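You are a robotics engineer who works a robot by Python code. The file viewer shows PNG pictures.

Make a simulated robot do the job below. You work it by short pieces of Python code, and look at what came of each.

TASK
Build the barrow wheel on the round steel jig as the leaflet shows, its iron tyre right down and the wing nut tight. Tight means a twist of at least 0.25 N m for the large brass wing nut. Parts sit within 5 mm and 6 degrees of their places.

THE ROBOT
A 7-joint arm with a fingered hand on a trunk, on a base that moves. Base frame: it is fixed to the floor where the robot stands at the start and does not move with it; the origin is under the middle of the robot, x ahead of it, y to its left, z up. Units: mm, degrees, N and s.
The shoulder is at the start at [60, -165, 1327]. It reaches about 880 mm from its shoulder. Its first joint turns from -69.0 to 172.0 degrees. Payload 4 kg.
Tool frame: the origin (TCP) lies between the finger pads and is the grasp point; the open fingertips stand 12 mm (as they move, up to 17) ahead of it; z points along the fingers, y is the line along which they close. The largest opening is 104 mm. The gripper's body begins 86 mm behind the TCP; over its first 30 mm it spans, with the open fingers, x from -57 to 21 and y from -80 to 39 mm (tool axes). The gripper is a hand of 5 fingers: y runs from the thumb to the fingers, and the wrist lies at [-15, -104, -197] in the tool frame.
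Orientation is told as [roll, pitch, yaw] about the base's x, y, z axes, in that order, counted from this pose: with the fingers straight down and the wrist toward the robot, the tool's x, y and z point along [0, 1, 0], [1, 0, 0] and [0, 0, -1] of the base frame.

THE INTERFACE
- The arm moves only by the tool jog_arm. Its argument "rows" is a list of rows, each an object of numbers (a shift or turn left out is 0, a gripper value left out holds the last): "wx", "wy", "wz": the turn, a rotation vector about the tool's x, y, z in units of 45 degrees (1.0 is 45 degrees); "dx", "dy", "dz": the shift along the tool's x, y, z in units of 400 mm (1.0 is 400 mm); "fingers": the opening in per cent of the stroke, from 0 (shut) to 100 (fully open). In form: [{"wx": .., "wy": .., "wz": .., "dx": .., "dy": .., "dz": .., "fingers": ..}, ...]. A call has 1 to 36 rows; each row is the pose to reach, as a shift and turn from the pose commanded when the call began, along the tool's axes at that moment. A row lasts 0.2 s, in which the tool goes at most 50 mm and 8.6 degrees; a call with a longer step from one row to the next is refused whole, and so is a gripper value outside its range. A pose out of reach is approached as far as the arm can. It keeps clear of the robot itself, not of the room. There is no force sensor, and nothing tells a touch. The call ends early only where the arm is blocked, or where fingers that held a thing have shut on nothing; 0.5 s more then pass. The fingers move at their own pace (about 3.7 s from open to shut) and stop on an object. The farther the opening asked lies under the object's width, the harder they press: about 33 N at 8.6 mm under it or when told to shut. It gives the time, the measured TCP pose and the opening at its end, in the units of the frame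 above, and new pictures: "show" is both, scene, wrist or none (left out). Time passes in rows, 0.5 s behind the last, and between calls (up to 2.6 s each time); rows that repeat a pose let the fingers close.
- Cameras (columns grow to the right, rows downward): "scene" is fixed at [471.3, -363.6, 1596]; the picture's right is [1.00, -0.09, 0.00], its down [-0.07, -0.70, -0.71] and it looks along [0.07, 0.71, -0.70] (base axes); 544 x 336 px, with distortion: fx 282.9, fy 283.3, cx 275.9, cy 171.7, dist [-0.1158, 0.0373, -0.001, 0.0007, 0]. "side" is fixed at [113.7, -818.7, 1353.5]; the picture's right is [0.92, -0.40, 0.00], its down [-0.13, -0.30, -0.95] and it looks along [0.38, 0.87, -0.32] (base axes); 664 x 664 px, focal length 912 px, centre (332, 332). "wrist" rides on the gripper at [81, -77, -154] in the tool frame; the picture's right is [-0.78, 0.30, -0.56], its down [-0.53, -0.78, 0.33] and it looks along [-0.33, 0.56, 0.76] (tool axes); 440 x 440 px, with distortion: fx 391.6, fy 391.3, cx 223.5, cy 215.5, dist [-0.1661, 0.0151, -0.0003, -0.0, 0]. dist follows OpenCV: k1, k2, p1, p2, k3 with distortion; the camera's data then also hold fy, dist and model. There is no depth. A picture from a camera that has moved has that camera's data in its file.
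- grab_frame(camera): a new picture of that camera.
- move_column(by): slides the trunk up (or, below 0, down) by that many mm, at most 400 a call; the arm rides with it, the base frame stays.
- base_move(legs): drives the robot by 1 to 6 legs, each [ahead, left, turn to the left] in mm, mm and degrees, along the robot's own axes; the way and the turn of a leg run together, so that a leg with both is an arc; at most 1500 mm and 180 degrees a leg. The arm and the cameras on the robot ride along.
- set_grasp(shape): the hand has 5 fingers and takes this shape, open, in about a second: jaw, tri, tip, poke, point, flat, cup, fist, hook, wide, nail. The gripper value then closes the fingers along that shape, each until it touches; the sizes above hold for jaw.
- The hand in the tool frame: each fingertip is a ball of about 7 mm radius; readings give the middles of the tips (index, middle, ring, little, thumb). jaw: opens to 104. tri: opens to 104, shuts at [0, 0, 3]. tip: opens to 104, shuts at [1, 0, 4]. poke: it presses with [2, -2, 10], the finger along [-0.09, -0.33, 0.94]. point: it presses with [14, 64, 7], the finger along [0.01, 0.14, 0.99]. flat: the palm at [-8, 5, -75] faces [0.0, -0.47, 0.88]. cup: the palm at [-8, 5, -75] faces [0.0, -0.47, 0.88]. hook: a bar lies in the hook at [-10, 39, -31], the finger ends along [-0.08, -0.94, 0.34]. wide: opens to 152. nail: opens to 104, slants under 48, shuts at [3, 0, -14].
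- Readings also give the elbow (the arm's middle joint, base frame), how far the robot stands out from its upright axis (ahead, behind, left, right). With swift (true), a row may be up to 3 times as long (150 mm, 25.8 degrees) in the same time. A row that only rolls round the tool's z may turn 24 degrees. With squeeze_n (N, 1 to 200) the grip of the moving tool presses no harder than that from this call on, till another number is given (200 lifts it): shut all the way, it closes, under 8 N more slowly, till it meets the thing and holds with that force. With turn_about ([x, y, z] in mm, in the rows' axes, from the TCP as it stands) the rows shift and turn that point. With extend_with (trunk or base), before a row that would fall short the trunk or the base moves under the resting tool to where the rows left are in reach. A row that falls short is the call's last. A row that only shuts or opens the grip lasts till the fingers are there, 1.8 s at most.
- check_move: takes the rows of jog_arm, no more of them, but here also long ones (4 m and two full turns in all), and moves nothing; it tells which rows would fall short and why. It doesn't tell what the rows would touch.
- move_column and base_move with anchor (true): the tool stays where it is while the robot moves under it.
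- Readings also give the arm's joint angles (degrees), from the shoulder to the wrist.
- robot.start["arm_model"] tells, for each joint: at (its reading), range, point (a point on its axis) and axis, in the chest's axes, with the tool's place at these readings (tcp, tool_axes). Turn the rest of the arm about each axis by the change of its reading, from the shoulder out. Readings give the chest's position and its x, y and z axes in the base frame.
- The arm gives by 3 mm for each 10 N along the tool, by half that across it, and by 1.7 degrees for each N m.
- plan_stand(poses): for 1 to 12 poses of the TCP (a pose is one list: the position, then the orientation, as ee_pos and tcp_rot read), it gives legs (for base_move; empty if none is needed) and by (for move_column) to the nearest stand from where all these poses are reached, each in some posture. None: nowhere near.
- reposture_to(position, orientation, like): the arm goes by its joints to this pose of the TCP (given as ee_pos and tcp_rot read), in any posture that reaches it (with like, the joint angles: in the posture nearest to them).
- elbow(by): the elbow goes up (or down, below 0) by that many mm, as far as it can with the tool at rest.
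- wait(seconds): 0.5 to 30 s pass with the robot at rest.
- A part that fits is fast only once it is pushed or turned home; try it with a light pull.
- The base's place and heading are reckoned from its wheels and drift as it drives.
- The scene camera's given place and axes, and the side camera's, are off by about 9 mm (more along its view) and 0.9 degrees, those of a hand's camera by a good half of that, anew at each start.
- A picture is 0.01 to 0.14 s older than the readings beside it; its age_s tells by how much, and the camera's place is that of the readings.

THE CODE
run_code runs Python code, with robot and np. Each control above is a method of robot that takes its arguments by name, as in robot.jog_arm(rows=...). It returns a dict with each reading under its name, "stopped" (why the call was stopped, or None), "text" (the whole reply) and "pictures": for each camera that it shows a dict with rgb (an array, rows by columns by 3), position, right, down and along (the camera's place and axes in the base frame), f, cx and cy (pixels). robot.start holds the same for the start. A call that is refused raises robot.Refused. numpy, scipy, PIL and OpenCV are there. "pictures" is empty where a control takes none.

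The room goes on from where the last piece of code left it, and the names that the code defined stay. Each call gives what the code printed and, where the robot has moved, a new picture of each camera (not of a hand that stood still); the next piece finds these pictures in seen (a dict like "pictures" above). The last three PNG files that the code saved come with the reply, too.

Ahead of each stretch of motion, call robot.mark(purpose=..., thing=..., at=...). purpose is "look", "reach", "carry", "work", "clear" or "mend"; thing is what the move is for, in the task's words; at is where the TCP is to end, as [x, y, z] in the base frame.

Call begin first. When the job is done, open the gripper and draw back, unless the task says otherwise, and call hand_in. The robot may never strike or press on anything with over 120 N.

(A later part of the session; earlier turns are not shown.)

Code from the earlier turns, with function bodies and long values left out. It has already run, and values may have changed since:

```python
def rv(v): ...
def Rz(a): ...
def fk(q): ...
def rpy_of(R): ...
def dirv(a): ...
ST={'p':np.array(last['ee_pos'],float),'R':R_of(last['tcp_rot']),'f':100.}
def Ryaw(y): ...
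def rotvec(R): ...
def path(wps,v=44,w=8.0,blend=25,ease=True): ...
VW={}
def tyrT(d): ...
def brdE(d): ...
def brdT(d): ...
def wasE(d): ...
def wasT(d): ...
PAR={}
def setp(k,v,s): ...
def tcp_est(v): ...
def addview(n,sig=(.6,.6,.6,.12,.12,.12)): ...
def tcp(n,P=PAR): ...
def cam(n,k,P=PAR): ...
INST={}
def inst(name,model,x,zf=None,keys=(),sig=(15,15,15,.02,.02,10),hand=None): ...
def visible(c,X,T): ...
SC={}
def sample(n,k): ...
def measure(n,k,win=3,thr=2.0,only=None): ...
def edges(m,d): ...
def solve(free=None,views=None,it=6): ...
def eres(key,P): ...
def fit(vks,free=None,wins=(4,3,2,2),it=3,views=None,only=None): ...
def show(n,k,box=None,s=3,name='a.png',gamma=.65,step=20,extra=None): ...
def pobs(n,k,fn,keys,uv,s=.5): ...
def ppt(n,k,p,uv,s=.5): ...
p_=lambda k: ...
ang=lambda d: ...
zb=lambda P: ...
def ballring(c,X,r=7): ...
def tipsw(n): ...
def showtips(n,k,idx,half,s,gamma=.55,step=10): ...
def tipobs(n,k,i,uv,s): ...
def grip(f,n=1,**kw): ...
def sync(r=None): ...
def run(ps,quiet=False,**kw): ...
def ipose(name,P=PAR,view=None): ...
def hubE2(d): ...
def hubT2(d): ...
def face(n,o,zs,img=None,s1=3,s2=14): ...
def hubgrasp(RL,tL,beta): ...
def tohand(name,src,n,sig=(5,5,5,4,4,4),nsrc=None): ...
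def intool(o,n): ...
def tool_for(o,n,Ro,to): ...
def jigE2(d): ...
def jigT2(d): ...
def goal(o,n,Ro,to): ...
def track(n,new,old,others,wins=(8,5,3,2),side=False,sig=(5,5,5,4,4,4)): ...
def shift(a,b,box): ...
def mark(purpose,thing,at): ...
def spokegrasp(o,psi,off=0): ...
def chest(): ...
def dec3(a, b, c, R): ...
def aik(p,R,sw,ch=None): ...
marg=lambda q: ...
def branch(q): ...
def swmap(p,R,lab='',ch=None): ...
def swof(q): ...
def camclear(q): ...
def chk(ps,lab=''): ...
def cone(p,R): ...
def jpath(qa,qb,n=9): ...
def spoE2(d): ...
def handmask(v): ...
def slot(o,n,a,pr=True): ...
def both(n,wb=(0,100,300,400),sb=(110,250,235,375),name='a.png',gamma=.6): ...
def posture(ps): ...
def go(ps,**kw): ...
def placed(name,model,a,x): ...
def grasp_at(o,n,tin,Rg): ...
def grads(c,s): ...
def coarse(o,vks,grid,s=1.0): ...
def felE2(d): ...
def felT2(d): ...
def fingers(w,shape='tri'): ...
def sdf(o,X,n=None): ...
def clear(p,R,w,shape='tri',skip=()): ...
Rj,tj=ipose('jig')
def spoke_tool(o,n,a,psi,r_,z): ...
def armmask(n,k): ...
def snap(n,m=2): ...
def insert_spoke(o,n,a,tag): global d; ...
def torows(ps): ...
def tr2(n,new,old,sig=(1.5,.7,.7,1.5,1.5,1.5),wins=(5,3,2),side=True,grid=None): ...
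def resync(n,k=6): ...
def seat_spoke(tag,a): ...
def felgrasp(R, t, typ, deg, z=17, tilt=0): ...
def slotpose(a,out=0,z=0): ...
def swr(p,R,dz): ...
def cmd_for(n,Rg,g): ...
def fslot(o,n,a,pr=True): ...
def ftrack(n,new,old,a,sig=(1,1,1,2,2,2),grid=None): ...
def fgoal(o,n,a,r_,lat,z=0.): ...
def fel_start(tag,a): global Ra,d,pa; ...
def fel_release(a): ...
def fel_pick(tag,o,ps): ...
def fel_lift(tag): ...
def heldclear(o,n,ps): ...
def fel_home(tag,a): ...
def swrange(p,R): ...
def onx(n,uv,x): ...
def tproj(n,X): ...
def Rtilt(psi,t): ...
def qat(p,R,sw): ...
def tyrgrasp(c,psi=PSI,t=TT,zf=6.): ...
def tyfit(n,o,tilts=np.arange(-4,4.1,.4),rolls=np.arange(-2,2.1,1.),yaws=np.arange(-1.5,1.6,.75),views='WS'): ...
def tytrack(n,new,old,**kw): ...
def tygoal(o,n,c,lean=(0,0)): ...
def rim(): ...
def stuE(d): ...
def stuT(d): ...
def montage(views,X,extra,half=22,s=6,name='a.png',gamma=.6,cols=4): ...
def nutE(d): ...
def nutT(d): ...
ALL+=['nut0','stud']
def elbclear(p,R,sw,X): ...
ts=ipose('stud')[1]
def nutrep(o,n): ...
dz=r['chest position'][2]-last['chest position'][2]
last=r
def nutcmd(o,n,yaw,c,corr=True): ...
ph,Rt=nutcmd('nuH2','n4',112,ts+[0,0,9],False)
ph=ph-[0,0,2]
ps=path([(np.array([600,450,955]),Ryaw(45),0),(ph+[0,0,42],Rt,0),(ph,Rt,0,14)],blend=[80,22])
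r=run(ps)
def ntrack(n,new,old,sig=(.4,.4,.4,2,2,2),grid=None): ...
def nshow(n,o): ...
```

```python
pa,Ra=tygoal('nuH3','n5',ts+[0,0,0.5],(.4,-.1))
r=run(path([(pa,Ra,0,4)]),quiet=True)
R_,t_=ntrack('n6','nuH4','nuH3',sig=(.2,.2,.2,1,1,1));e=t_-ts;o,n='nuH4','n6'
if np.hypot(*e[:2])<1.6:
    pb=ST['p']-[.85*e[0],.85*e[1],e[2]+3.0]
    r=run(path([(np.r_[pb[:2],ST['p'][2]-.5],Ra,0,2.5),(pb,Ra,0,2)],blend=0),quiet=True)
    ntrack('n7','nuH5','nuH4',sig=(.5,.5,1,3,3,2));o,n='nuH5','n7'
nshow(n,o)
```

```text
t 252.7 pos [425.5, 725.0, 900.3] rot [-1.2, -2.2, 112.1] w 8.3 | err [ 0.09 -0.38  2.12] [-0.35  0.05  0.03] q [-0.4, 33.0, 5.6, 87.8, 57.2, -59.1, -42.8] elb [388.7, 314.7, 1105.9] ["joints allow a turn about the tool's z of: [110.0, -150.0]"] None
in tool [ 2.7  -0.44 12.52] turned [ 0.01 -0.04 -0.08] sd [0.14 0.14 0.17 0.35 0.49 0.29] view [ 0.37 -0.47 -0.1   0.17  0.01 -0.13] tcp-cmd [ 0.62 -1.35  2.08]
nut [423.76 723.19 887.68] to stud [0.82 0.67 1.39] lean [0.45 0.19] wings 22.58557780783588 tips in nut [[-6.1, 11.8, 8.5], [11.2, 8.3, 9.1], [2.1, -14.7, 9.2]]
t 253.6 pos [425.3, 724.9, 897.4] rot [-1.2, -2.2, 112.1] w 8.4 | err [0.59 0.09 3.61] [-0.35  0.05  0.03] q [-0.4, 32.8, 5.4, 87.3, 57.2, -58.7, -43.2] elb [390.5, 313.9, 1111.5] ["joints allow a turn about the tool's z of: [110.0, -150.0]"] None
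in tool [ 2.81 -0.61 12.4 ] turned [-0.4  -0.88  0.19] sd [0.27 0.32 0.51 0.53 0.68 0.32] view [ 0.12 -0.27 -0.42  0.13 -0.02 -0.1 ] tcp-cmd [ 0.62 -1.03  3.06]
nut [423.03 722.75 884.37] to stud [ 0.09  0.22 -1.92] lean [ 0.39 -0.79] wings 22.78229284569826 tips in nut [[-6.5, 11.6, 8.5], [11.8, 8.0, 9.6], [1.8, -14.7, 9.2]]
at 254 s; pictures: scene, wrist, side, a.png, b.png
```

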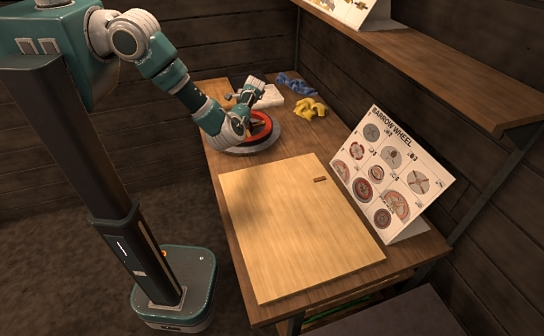

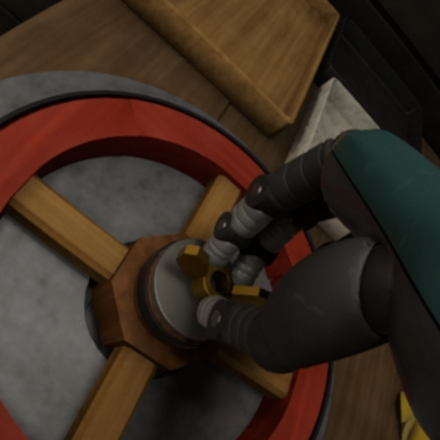

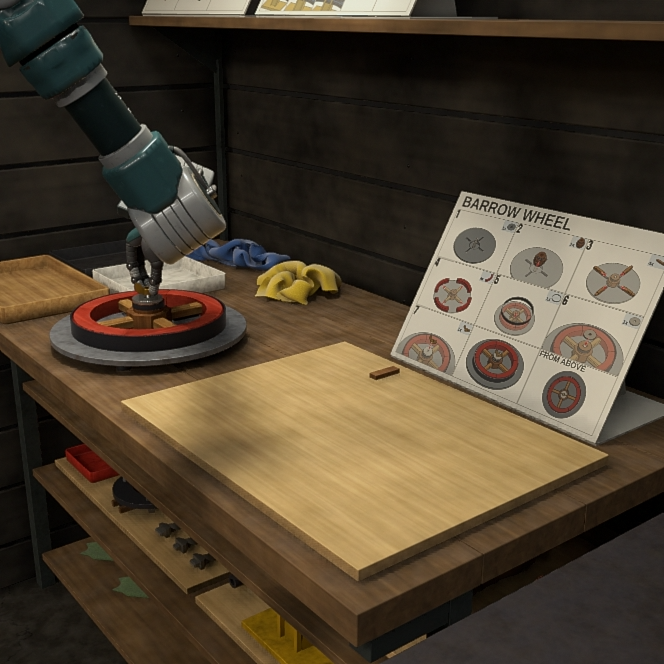

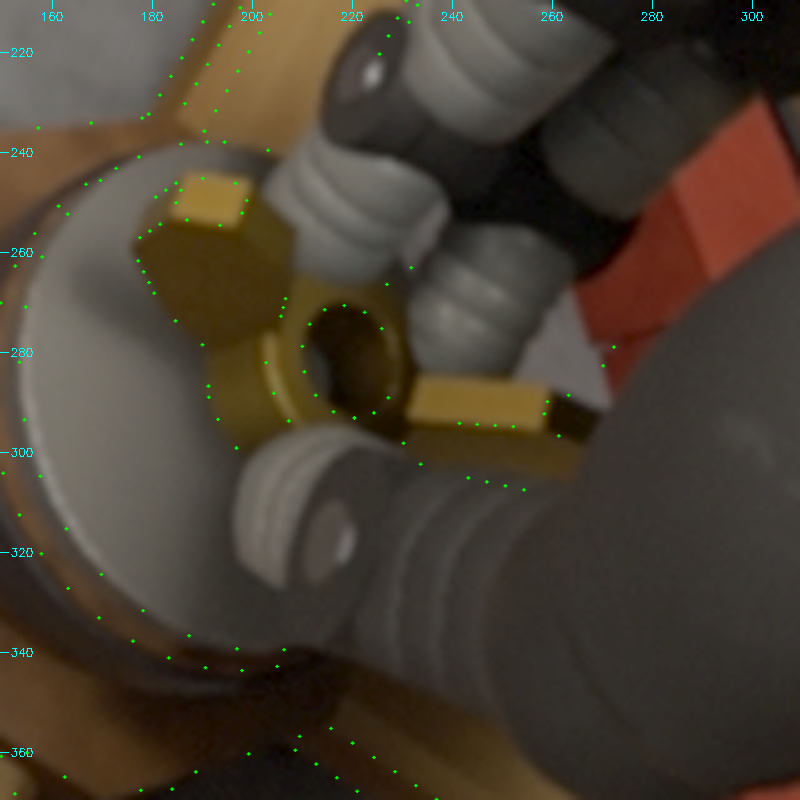

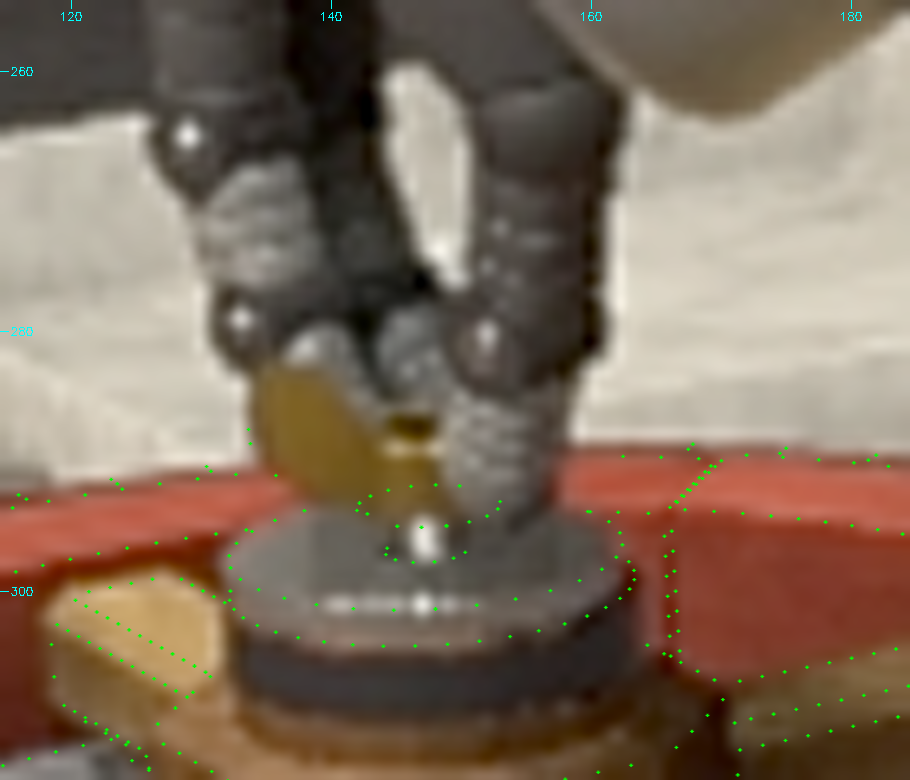

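```python
for n in VW:
    try:
        Rt,pt=tcp(n);v=VW[n]
        if np.linalg.norm(pt-tj)<200 and Rt[2,2]<-.95: print(n,(pt-tj).round(),round(ang(Rt[:,1])),(pt-v['cp']).round(1),rotvec(Rt@v['cR'].T).round(2))
    except Exception as e: pass
def turn(dy,axis_t,dz=0.,step=7.5,f=None,dxy=(0,0)):
    # turn about the upright through the point axis_t (tool frame)
    c=ST['p']+ST['R']@axis_t;n=int(np.ceil(abs(dy)/step))+1;w=np.ones(n);w[0]=w[-1]=.5;s=np.cumsum(w)/w.sum();out=[]
    for a in s:
        R=Rz(dy*a)@ST['R'];out.append((c+a*np.array([*dxy,dz])-R@axis_t,R,ST['f'] if f is None else f))
    return out
at=intool('nuH5','n7')[1];ps=turn(-180,at,-2.2);print(posture(ps),chk(ps))
```

```text
s1e [  21. -125.  127.] 88 [-1.3 -1.4  2.3] [ 0.33 -0.17  0.01]
s1f [93. 26. 26.] 105 [-1.7  0.3  1.6] [ 0.23 -0.13 -0.01]
s1g [88. 24. 18.] 105 [-1.1 -0.4  1.6] [ 0.34 -0.11 -0.16]
s1h [65. 18. 18.] 105 [ 0.  -0.4  1.4] [ 0.15 -0.13  0.34]
s1i [64. 18. 18.] 105 [1.8 0.3 0.9] [ 0.15 -0.    0.02]
s1j [67. 20. 18.] 105 [-0.4  0.3  1.3] [0.06 0.08 0.27]
s1k [64. 18. 18.] 105 [2.7 0.6 1.3] [ 0.14 -0.04  0.17]
s4c [-99. -27.  23.] 108 [-0.3  0.5  0.4] [ 0.39 -0.33  0.12]
s4d [-93. -26.  18.] 108 [-0.8  0.3  1.4] [ 0.5  -0.18  0.09]
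s4e [-82. -23.  18.] 108 [-0.7 -0.3  2.1] [ 0.07 -0.41 -0.05]
s4f [-70. -20.  18.] 108 [-3.2 -0.4  1.8] [ 0.18 -0.32  0.13]
s3c [-28. 102.  27.] 15 [ 0.3 -0.6 -0.1] [ 0.12  0.01 -0.03]
s3d [-27.  96.  19.] 15 [-1.3 -0.2  0.7] [0.09 0.08 0.19]
s3e [-22.  85.  18.] 15 [-0.8 -0.   1.2] [-0.01  0.03 -0.19]
s3f [-18.  73.  18.] 15 [-0.5  1.9  1.1] [ 0.03  0.07 -0.11]
s2c [ 26. -98.  22.] 15 [-1.  -0.6 -0.4] [0.16 0.06 0.16]
s2d [ 26. -92.  18.] 16 [-1.4 -0.3 -0. ] [-0.18  0.13 -0.04]
s2e [ 24. -83.  17.] 16 [-0.6 -1.7 -0.1] [-0.21 -0.12  0.24]
s2f [ 23. -79.  17.] 16 [-0.6 -1.7 -0.1] [-0.24 -0.05  0.44]
s2g [ 21. -69.  17.] 16 [ 0.5 -3.  -0. ] [-0.25 -0.04  0.29]
f1d [146.  10.  24.] 1 [ 0.1  1.5 -2.6] [ 0.04  0.01 -0.01]
f1e [137.   6.  20.] 1 [-0.8  0.5 -1.4] [-0.09 -0.12  0.03]
f1f [126.   3.  19.] 2 [-0.3  0.2 -0.9] [-0.07 -0.04  0.11]
f1g [115.  -1.  20.] 1 [ 0.9 -0.4 -0.4] [-0.1   0.02 -0.18]
f1h [115.   0.  20.] 3 [-0.7 -0.4  0.3] [-0.21 -0.2  -0.13]
f2d [-77. 123.  22.] -55 [-1.3  0.3  0.9] [0.24 0.05 0.4 ]
f2e [-72. 115.  19.] -54 [-2.1 -0.6  1.7] [-0.24  0.22  0.21]
f2f [-68. 102.  19.] -54 [-1.  -1.3  2.7] [-0.18 -0.17  0.33]
f2g [-66.  92.  19.] -54 [0.3 0.  2.9] [-0.07  0.02 -0.14]
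f3d [-127.  -73.   29.] 35 [-2.3  0.8  2.2] [-0.15 -0.05 -0.34]
f3e [-114.  -74.   20.] 36 [-1.3  0.1  3. ] [-0.16 -0.01 -0.5 ]
f3f [-102.  -70.   20.] 37 [-0.7  0.1  4.1] [-0.16  0.22 -0.42]
f3g [-94. -67.  20.] 37 [-2.3 -1.2  5.1] [-0.1   0.12 -0.22]
f3h [-92. -66.  20.] 37 [-2.2 -0.9  3.2] [-0.13  0.02 -0.28]
f3i [-93. -66.  20.] 36 [-0.8 -0.8  3.1] [-0.24  0.02 -0.33]
f3j [-95. -65.  21.] 33 [-1.3 -0.6  2.7] [-0.18  0.23 -0.09]
f3k [-93. -65.  20.] 34 [-0.8 -0.7  2.4] [-0.34  0.28 -0.28]
f4d [  -4. -146.   26.] 84 [-0.1 -1.6  2.8] [-0.14  0.09 -0.12]
f4e [  -6. -134.   19.] 84 [-1.3 -1.3  3.3] [-0.19 -0.23 -0.27]
f4f [  -7. -123.   19.] 86 [-0.5 -0.9  3.7] [-0.26  0.19 -0.18]
f4g [ -11. -113.   18.] 85 [-0.3 -2.4  4. ] [-0.13  0.13 -0.13]
w3 [-1. -3. 73.] 45 [-0.7 -2.3  2.1] [-0.22  0.15  0.14]
w4 [ 1. -0. 69.] 45 [ 0.2 -1.9  3.7] [-0.2   0.08 -0.17]
w5 [-0. -0. 63.] 45 [-0.1 -1.9  3.2] [-0.03  0.16 -0.24]
w6 [-0.  1. 59.] 45 [-0.2 -0.8  3.6] [ 0.02  0.21 -0.27]
n5 [ 2. -2. 82.] 112 [-0.2 -2.1  1.2] [ 0.13 -0.02 -0.16]
n6 [ 3.  1. 75.] 112 [ 0.6 -1.4  2.1] [-0.19 -0.   -0.13]
n7 [ 2.  0. 72.] 112 [ 0.6 -1.   3.1] [-0.17 -0.02 -0.14]
sw now 42 ['10:120', '-15:120', '-30:120', '-30:120', '-30:120', '-30:120', '-30:120', '-30:120', '-30:120', '-30:120', '-30:120', '-30:120', '-30:120'] -30:120
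 25 every row is in reach
True True
at 254 s; pictures: scene, wrist, side
```

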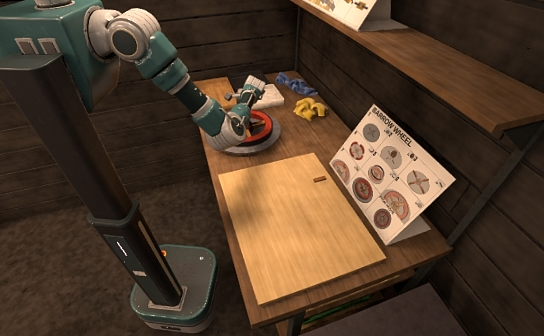

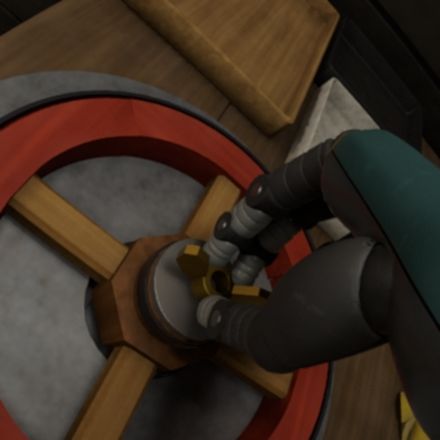

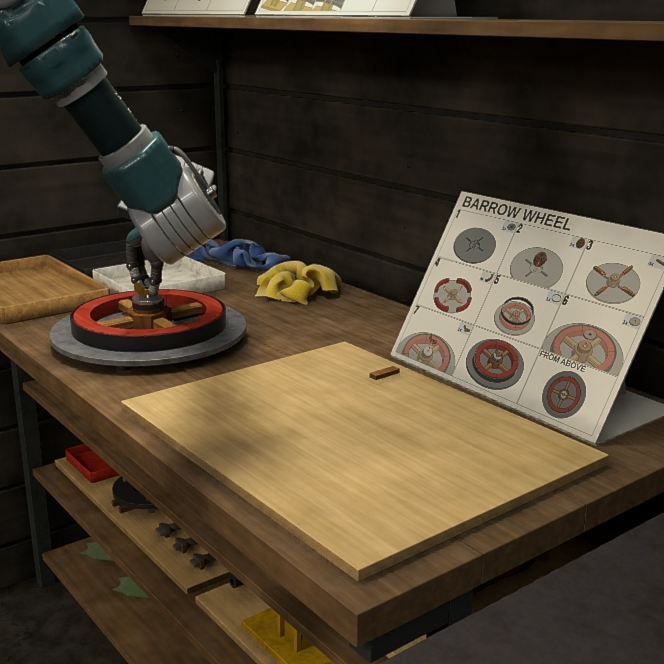

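```python
mark('work','wing nut',ST['p']-[0,0,1])
r=run(turn(-90,at,-1.0,step=7))
ntrack('n8','nuH6','nuH5',sig=(1,1,1,3,3,4),grid={2:np.arange(-2,2.1,.5),5:np.arange(-6,12.1,2.)});nshow('n8','nuH6')
```

```text
t 256.9 pos [424.2, 721.0, 897.6] rot [-1.2, -2.4, 22.0] w 7.4 | err [ 0.79 -0.51  4.81] [ 0.12  0.16 -0.07] q [3.3, 11.4, 1.4, 95.3, -23.4, -79.6, 60.2] elb [273.1, 353.5, 1062.3] ["joints allow a turn about the tool's z of: [150.0, -240.0]"] None
 tips [[9.3, 11.1, 4.0], [-8.9, 9.1, 4.5], [-25.6, -4.0, -66.4], [-37.0, -5.5, -69.9], [-1.3, -13.8, 3.3]]
in tool [ 2.9  -0.99 12.09] turned [0.9  1.37 5.13] sd [0.35 0.42 0.68 0.61 0.72 0.33] view [-0.85 -0.22 -0.35 -0.    0.09 -0.13] tcp-cmd [ 0.83 -1.34  4.06]
nut [422.8  722.43 884.67] to stud [-0.14 -0.09 -1.61] lean [ 0.96 -0.5 ] wings -62.22231704918048 tips in nut [[-5.4, 12.3, 8.5], [12.5, 8.4, 8.5], [2.5, -13.6, 8.2]]
at 257 s; pictures: scene, wrist, side, a.png, b.png
```

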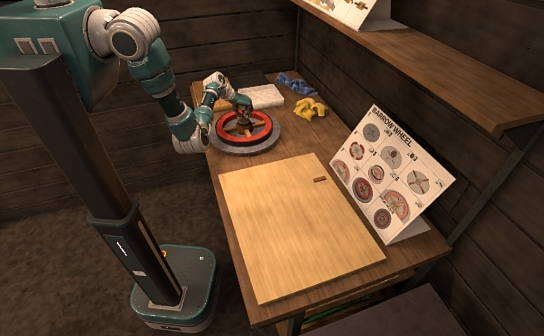

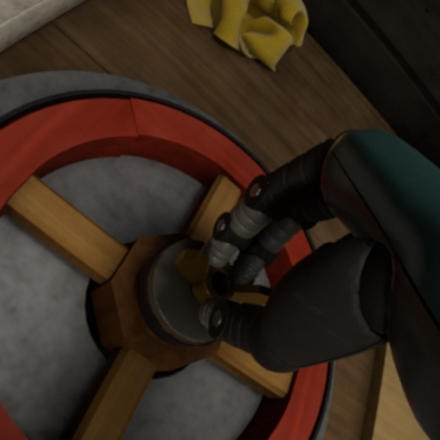

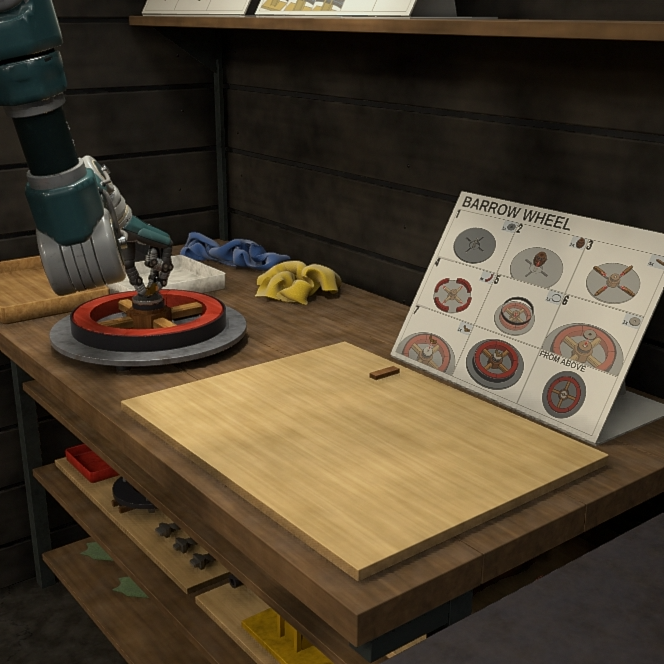

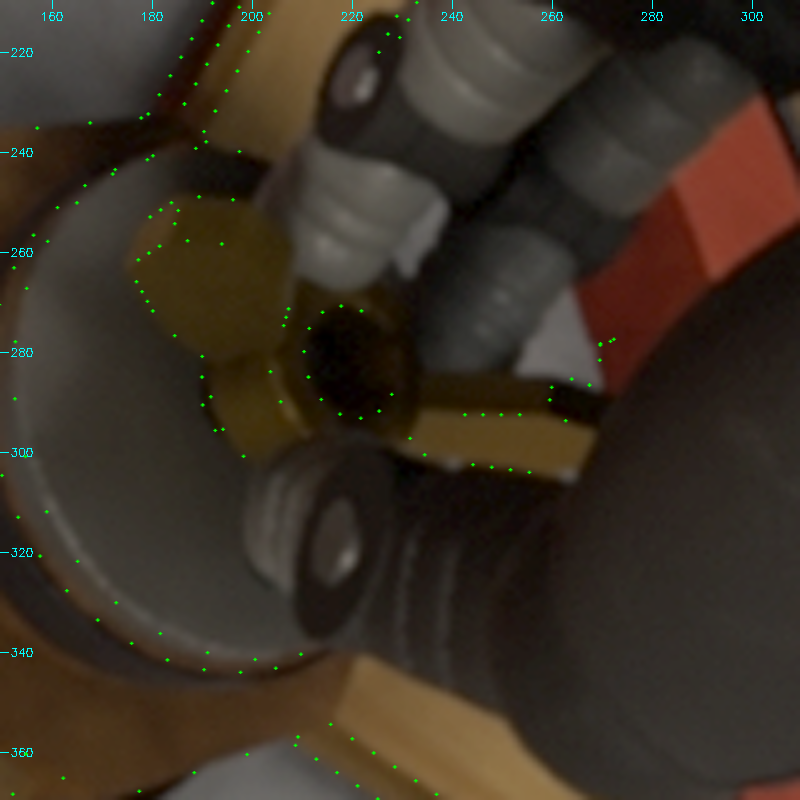

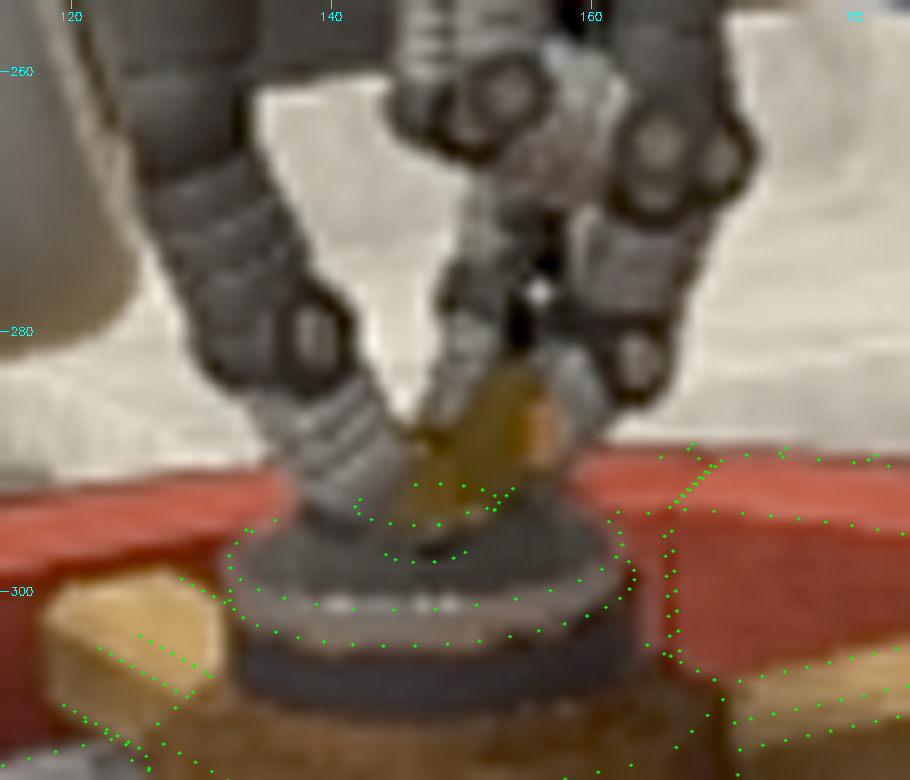

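```python
def onstud(n,yaw0,z0,wide=False,side=False,pr=True):
    o='nJ'+n;inst(o,'nut',[0,0,z0,0,0,yaw0-ang(ipose('stud')[0][:,0])],sig=(.15,.15,3,.4,.4,10),keys=['o_stud','o_jig']);INST[o]['par']='stud'
    for k in 'SCW': SC[n,k]=[o]+list(ALL)
    if wide:
        fit([(n,'W')],free=['v_'+n],wins=(5,3,2),only=[a for a in ALL if a!='stud'])
        coarse(o,[(n,'W')],{2:np.arange(-3,1.6,.5),5:np.arange(-wide,wide+.1,1.5)})
    sd=fit([(n,'W')]+([(n,'S')] if side else []),free=['o_'+o,'v_'+n],wins=(3,2,1.5),only=[o])
    z=PAR['o_'+o][2];y=ang(ipose(o)[0][:,0])
    if pr: print(n,'nut z',round(z,2),'+-',round(sd['o_'+o][2],2),'gap',round(z+PAR['o_stud'][2]-PAR['o_waJ'][2],2),'wings',round(y,1),PAR['o_'+o][[0,1,3,4]])
    return z,y
at=intool('nuH6','n8')[1];at=(at+intool('nuH5','n7')[1])/2
r=go(turn(-90,at,-.3,step=7.5,dxy=(-.8,0)))
R_,t_=ntrack('n9','nuH7','nuH6',sig=(1,1,1,3,3,4),grid={2:np.arange(-2,2.1,.5),5:np.arange(-6,12.1,2.)});nshow('n9','nuH7')
onstud('n7',22.8,-2);onstud('n8',-62,-2);onstud('n9',ang(R_[:,0]),t_[2]-ts[2])
```

```text
sw now 15 ['-30:120', '-30:120', '-30:120', '-30:120', '-30:120', '-30:120', '-30:120', '-30:120', '-30:120', '-30:120', '-30:120', '-30:120', '-30:120'] -30:120
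 13 every row is in reach
t 259.8 pos [421.2, 722.3, 897.3] rot [-1.5, -2.9, -67.7] w 7.3 | err [ 2.07 -0.28  4.81] [-0.41 -0.03  0.22] q [34.5, 2.1, 16.6, 53.8, -36.6, -115.8, 128.8] elb [247.3, 526.8, 1125.9] ["joints allow a turn about the tool's z of: [50.0, -320.0]"] None
 tips [[9.6, 11.5, 3.7], [-8.9, 9.1, 4.5], [-25.6, -4.0, -66.4], [-37.0, -5.5, -69.9], [-1.3, -13.8, 3.3]]
in tool [ 3.17 -0.21 11.42] turned [ 0.25 -0.23 -1.39] sd [0.35 0.42 0.68 0.65 0.75 0.32] view [-1.05 -0.19 -0.86  0.02 -0.04 -0.11] tcp-cmd [ 1.35 -0.31  3.69]
nut [423.28 723.03 884.68] to stud [ 0.34  0.5  -1.6 ] lean [-0.86 -0.29] wings -153.21617334152052 tips in nut [[-5.8, 11.8, 8.0], [12.4, 8.0, 7.8], [3.0, -14.3, 7.6]]
n7 nut z -1.76 +- 0.27 gap 6.38 wings 22.7 [ 0.05 -0.04  0.22  0.07]
n8 nut z -1.5 +- 0.28 gap 6.64 wings -62.4 [-0.04 -0.07 -0.03  0.27]
n9 nut z -2.21 +- 0.27 gap 5.93 wings -153.5 [-0.03 -0.01  0.03  0.19]
at 260 s; pictures: scene, wrist, side, a.png, b.png
```

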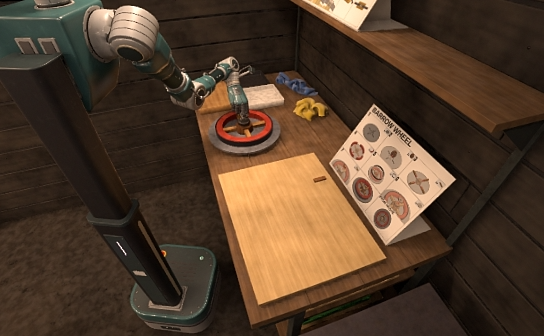

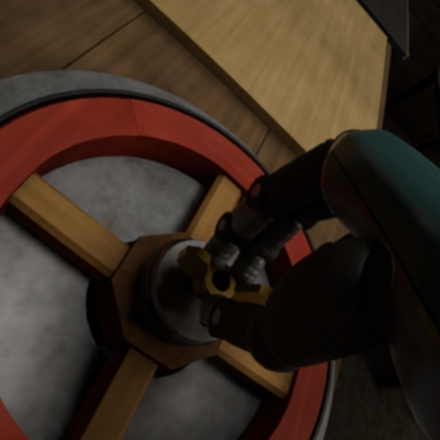

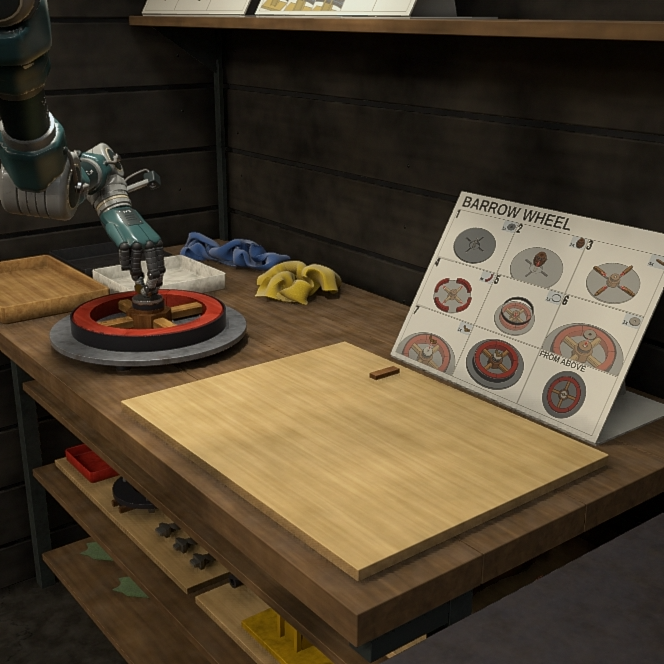

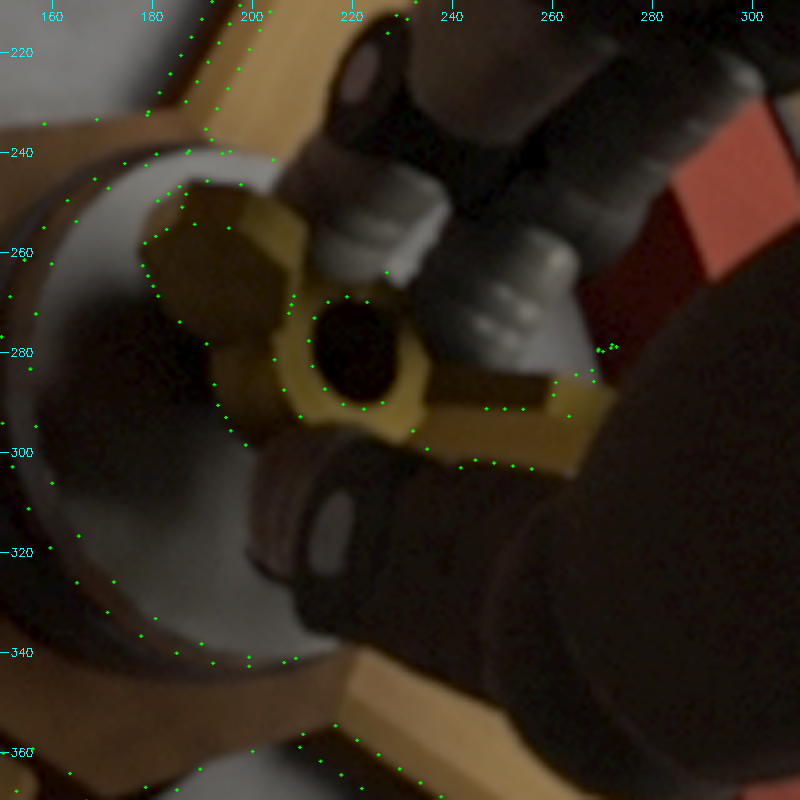

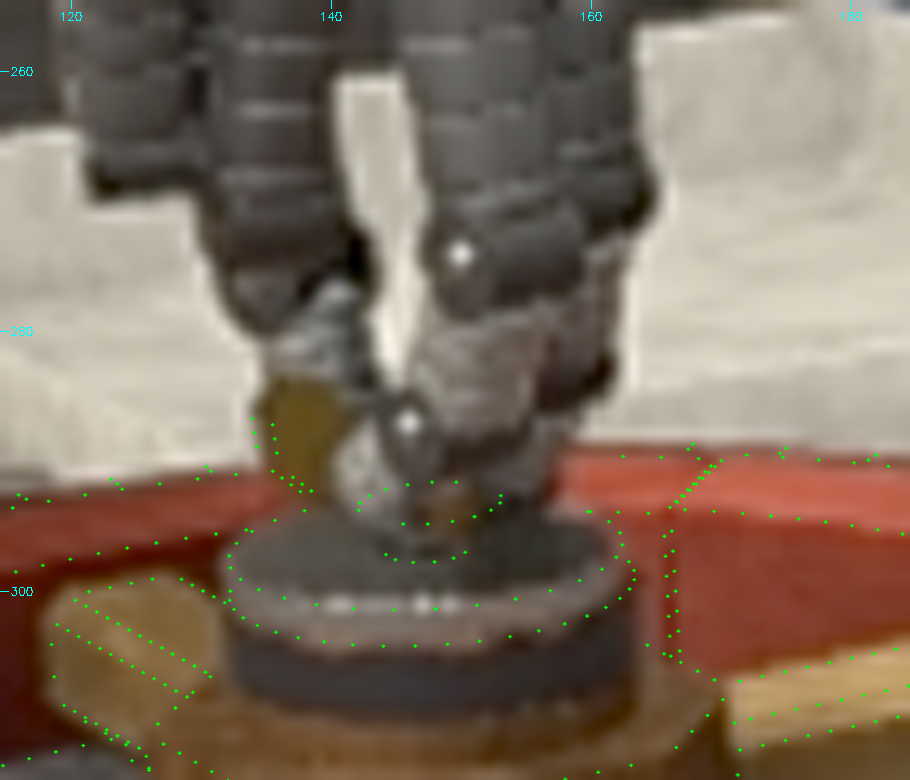

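```python
r=run([(ST['p']+[0,0,2.3],ST['R'],0),(ST['p']+[0,0,4.6],ST['R'],0)])
R_,t_=ntrack('n10','nuH8','nuH7',sig=(1,1,2,3,3,4),grid={2:np.arange(-3,1.1,.5),5:np.arange(-4,4.1,2.)});nshow('n10','nuH8')
onstud('n10',ang(R_[:,0]),t_[2]-ts[2]);print(tcp('n10')[1]-tcp('n9')[1])
```

```text
t 260.7 pos [419.7, 723.6, 898.8] rot [-1.8, -2.7, -68.0] w 7.2 | err [0.57 1.02 1.71] [-0.34  0.32 -0.09] q [34.8, 0.6, 19.9, 54.6, -40.2, -115.4, 127.0] elb [237.6, 529.9, 1123.3] ["joints allow a turn about the tool's z of: [50.0, -320.0]"] None
 tips [[9.6, 11.5, 3.7], [-8.9, 9.1, 4.5], [-25.6, -4.0, -66.4], [-37.0, -5.5, -69.9], [-0.2, -14.7, 3.4]]
in tool [ 2.97  0.44 14.17] turned [-0.65 -0.89 -1.65] sd [0.37 0.48 0.76 0.61 0.69 0.36] view [ 0.03 -1.15 -0.78 -0.04 -0.09 -0.02] tcp-cmd [ 0.85 -0.68  0.42]
nut [422.75 721.81 883.3 ] to stud [-0.19 -0.71 -2.99] lean [-0.3   0.84] wings -155.13238142170462 tips in nut [[-6.4, 11.1, 10.6], [12.0, 7.7, 10.3], [2.1, -15.6, 10.4]]
n10 nut z -2.25 +- 0.27 gap 5.89 wings -154.9 [-0.03 -0.02  0.13  0.07]
[-0.45 -0.32  1.45]
at 261 s; pictures: scene, wrist, side, a.png, b.png
```

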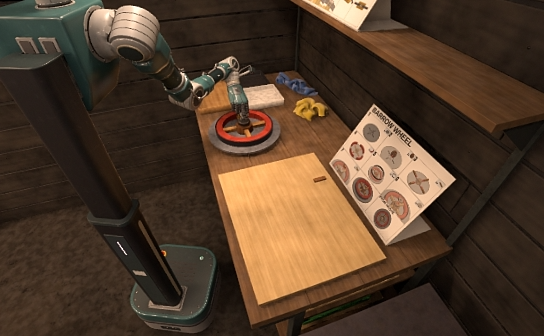

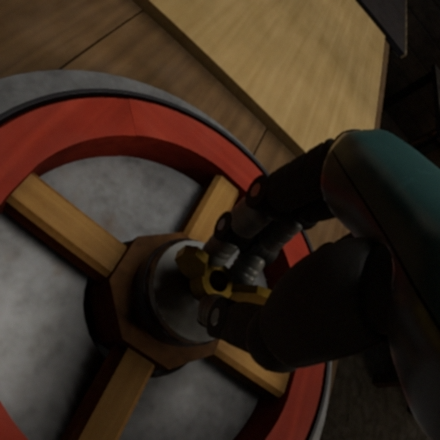

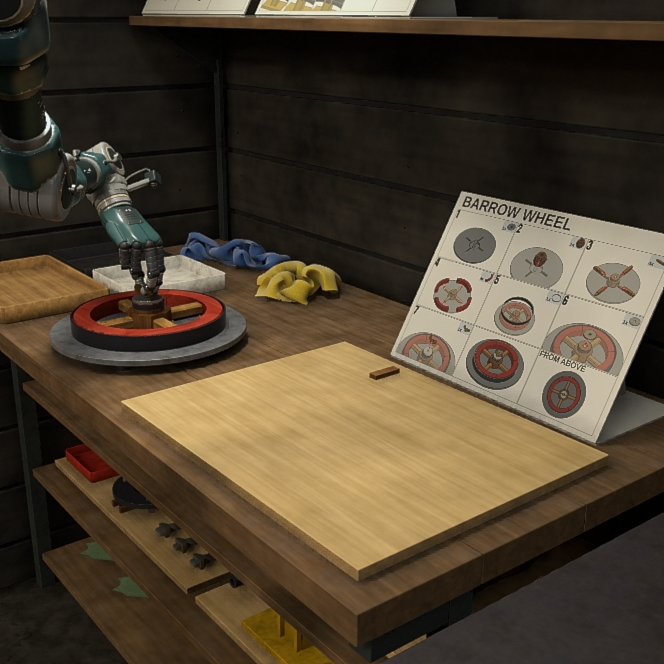

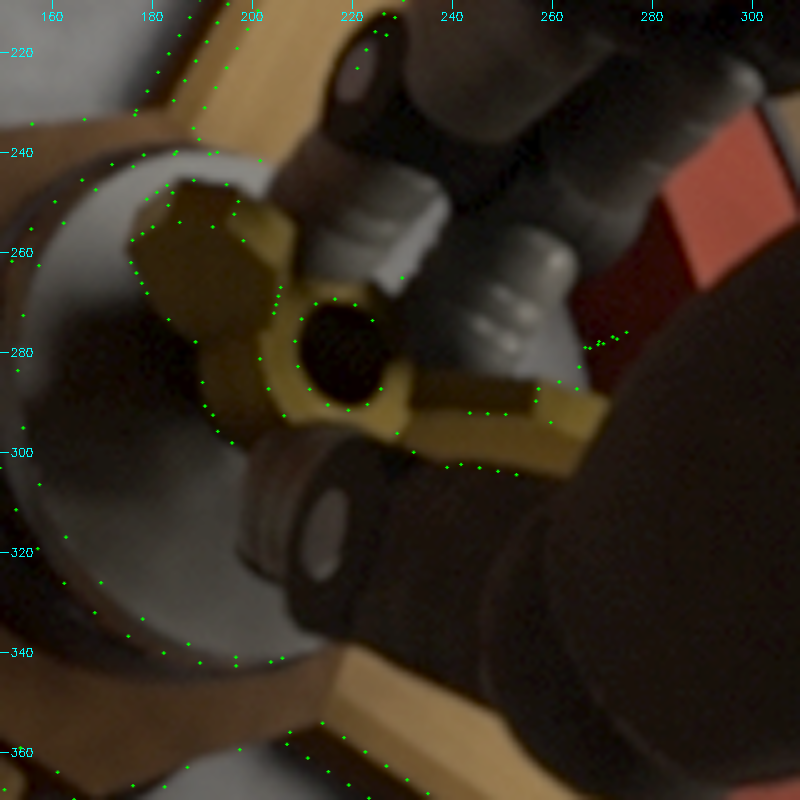

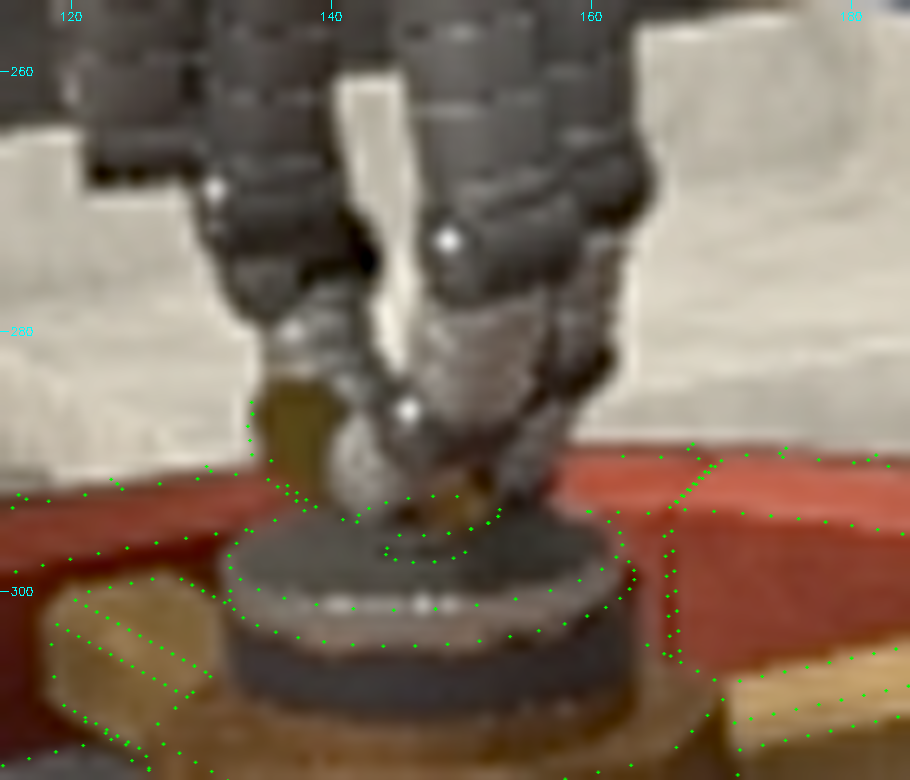

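```python
ts=ipose('stud')[1]
def orbit(a0,a1,y0,y1,z0,z1,th,r0=21.5,r1=21.5,step=24,R0=None,f=None):
    n=int(np.ceil(abs(a1-a0)/step))+1;w=np.ones(n);w[0]=w[-1]=.5;s=np.cumsum(w)/w.sum();out=[]
    for u in s:
        a=a0+(a1-a0)*u;k=min(1,abs(a-a0)/40);R=Ryaw(y0+(y1-y0)*(1-(1-u)**2))
        if R0 is not None: R=R@rv((1-min(1,abs(a-a0)/200))*rotvec(Ryaw(y0).T@R0))
        out.append((np.array([ts[0],ts[1],z0+(z1-z0)*u])+(r0+(r1-r0)*k)*dirv(a)-R@th-OFF,R,ST['f'] if f is None else f))
    return out
OFF=np.array([.4,-1.,2.])
th=np.array([0,-34.5,3.])
ps=orbit(112,53-720,-68,45,ts[2]-2.2+14.5,ts[2]-5.2+15,th,r0=33,f=52)
print(len(ps),ps[0][0]-ST['p'],ps[1][0]-ST['p'])
if posture(ps) and chk(ps):
    r=grip(52);mark('work','wing nut',ps[-1][0]);r=run(ps)
    snap('n11');onstud('n11',25,-4.5,wide=20)
    def thumb(n):
        X=tcp(n)[0]@np.array(VW[n]['r']['fingertips'])[4]+tcp(n)[1]-ts;print('thumb r',np.hypot(*X[:2]).round(1),'az',round(ang(X),1),'z',X[2].round(1),'tcp-cmd',tcp(n)[1]-VW[n]['cp'],'rot',rotvec(tcp(n)[0]@VW[n]['cR'].T))
    thumb('n11');show('n11','W',(100,230,300,430),4,'a.png');show('n11','S',(115,255,185,315),13,'b.png')
```

```text
34 [12.97 -1.08  2.45] [27.01 -6.1   2.37]
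sw now -12 ['-30:120', '-30:120', '-30:120', '-30:120', '-30:120', '-30:120', '-30:120', '-30:120', '-30:120', '-30:120', '-30:120', '-30:120'] -30:120
 34 every row is in reach
t 262.3 pos [420.3, 722.3, 900.9] rot [-1.7, -2.7, -68.1] w 53.6 | err [ 1.17 -0.28  3.81] [-0.3   0.23 -0.19] q [35.0, 0.6, 19.9, 54.6, -40.3, -115.6, 127.0] elb [237.9, 526.7, 1127.1] ["joints allow a turn about the tool's z of: [50.0, -320.0]"] None
 tips [[9.3, 34.4, 4.2], [-7.8, 34.1, 3.0], [-24.8, -6.6, -56.8], [-37.2, -7.9, -62.2], [0.0, -34.3, 2.0]]
t 269.6 pos [459.2, 765.0, 900.5] rot [0.0, -0.1, 44.6] w 51.9 | err [-0.68 -0.09  3.43] [ 0.07 -0.07 -0.4 ] q [7.3, 25.8, -3.4, 88.6, 1.0, -66.6, 44.3] elb [355.4, 362.2, 1090.1] ["joints allow a turn about the tool's z of: [130.0, -140.0]"] None
 tips [[9.3, 34.4, 4.2], [-7.8, 34.1, 3.0], [-24.8, -6.6, -56.8], [-37.2, -7.9, -62.2], [1.8, -31.9, 3.3]]
n11 nut z -4.88 +- 0.34 gap 3.26 wings 30.1 [-0.02 -0.01  0.02  0.03]
thumb r 24.4 az 59.3 z 10.1 tcp-cmd [-0.45 -0.47  2.6 ] rot [-0.04 -0.11 -0.48]
at 270 s; pictures: scene, wrist, side, a.png, b.png
```

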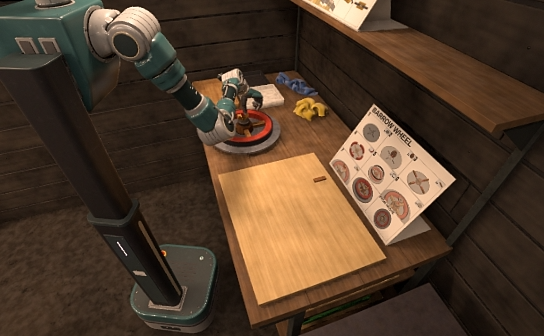

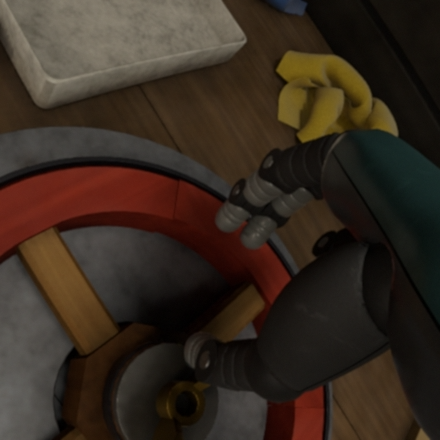

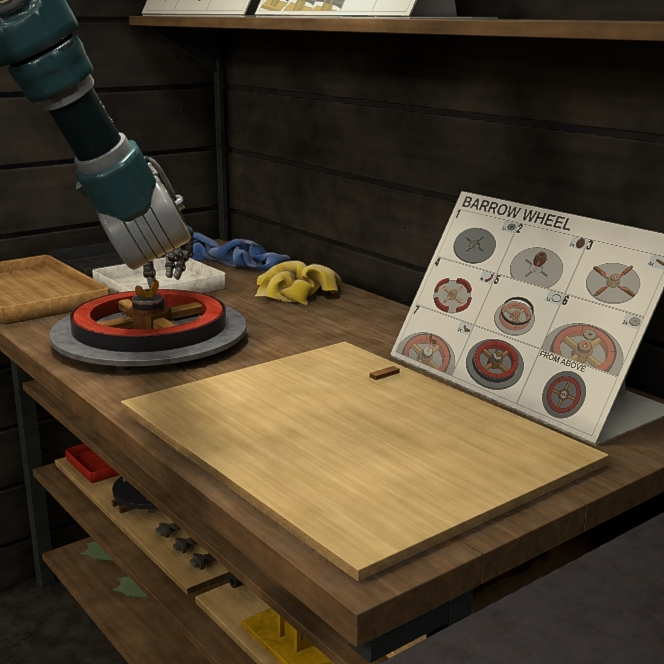

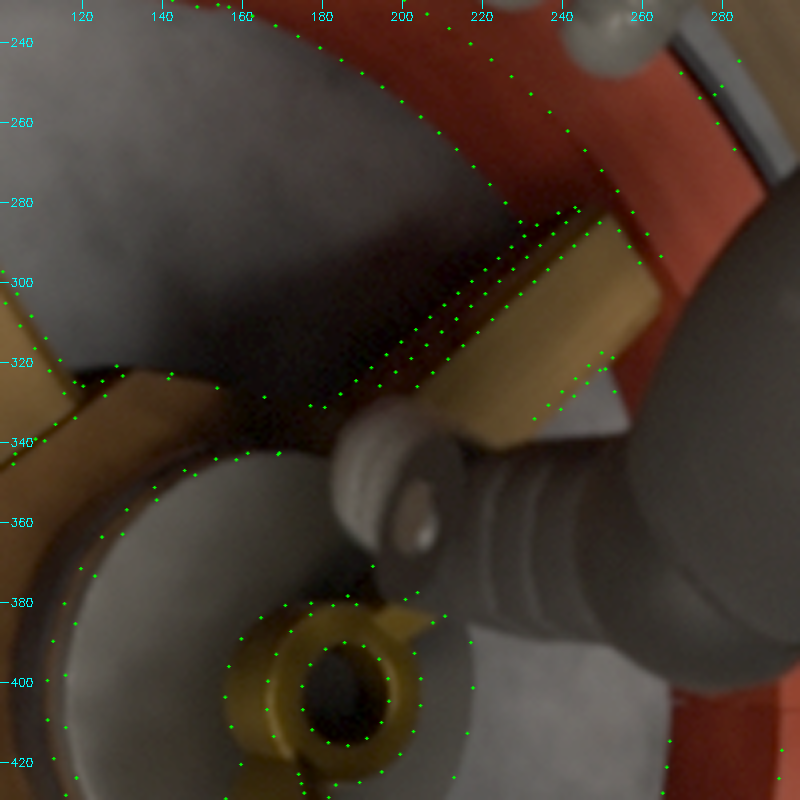

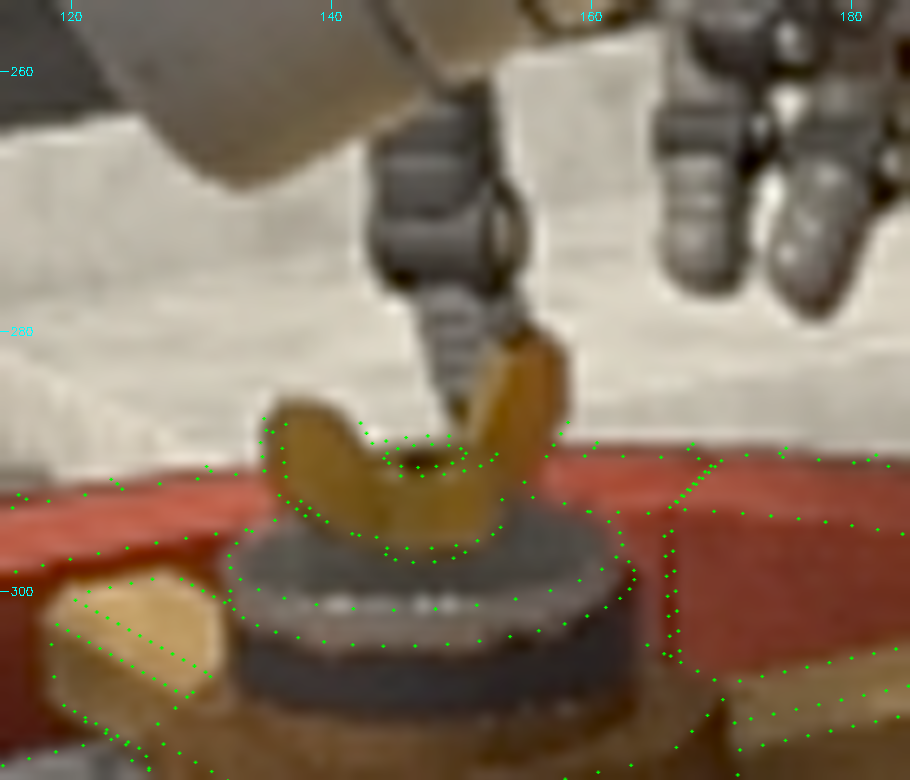

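```python
th=np.array([0,-33.5,3.])
ps=orbit(53,53-540,45,60,ts[2]-5.2+15,ts[2]-7.4+15,th,r0=22.3)
mark('work','wing nut',ps[-1][0]);r=go(ps)
snap('n12');onstud('n12',27,-7,wide=25);thumb('n12');show('n12','W',(110,200,310,400),4,'a.png');show('n12','S',(115,255,185,315),13,'b.png')
```

```text
sw now 33 ['-30:120', '-30:120', '-30:120', '-30:120', '-30:120', '-30:120', '-30:120', '-30:120', '-30:120', '-30:120', '-30:120', '-30:120'] -30:120
 24 every row is in reach
t 275.6 pos [427.4, 735.9, 898.8] rot [0.1, 0.3, 59.9] w 56.7 | err [1.04 0.54 3.93] [-0.21  0.24 -0.1 ] q [-0.5, 30.8, -5.0, 96.7, 10.6, -61.2, 34.8] elb [372.5, 317.7, 1101.7] ["joints allow a turn about the tool's z of: [180.0, -190.0]"] None
 tips [[9.3, 34.4, 4.2], [-7.8, 34.1, 3.0], [-24.8, -6.6, -56.8], [-37.2, -7.9, -62.2], [-1.6, -38.2, 2.8]]
n12 nut z -7.55 +- 0.31 gap 0.59 wings 34.5 [ 0.03 -0.03  0.03  0.14]
thumb r 25.8 az -122.5 z 9.8 tcp-cmd [ 0.54 -0.8   3.88] rot [-0.07  0.18 -0.2 ]
at 276 s; pictures: scene, wrist, side, a.png, b.png
```

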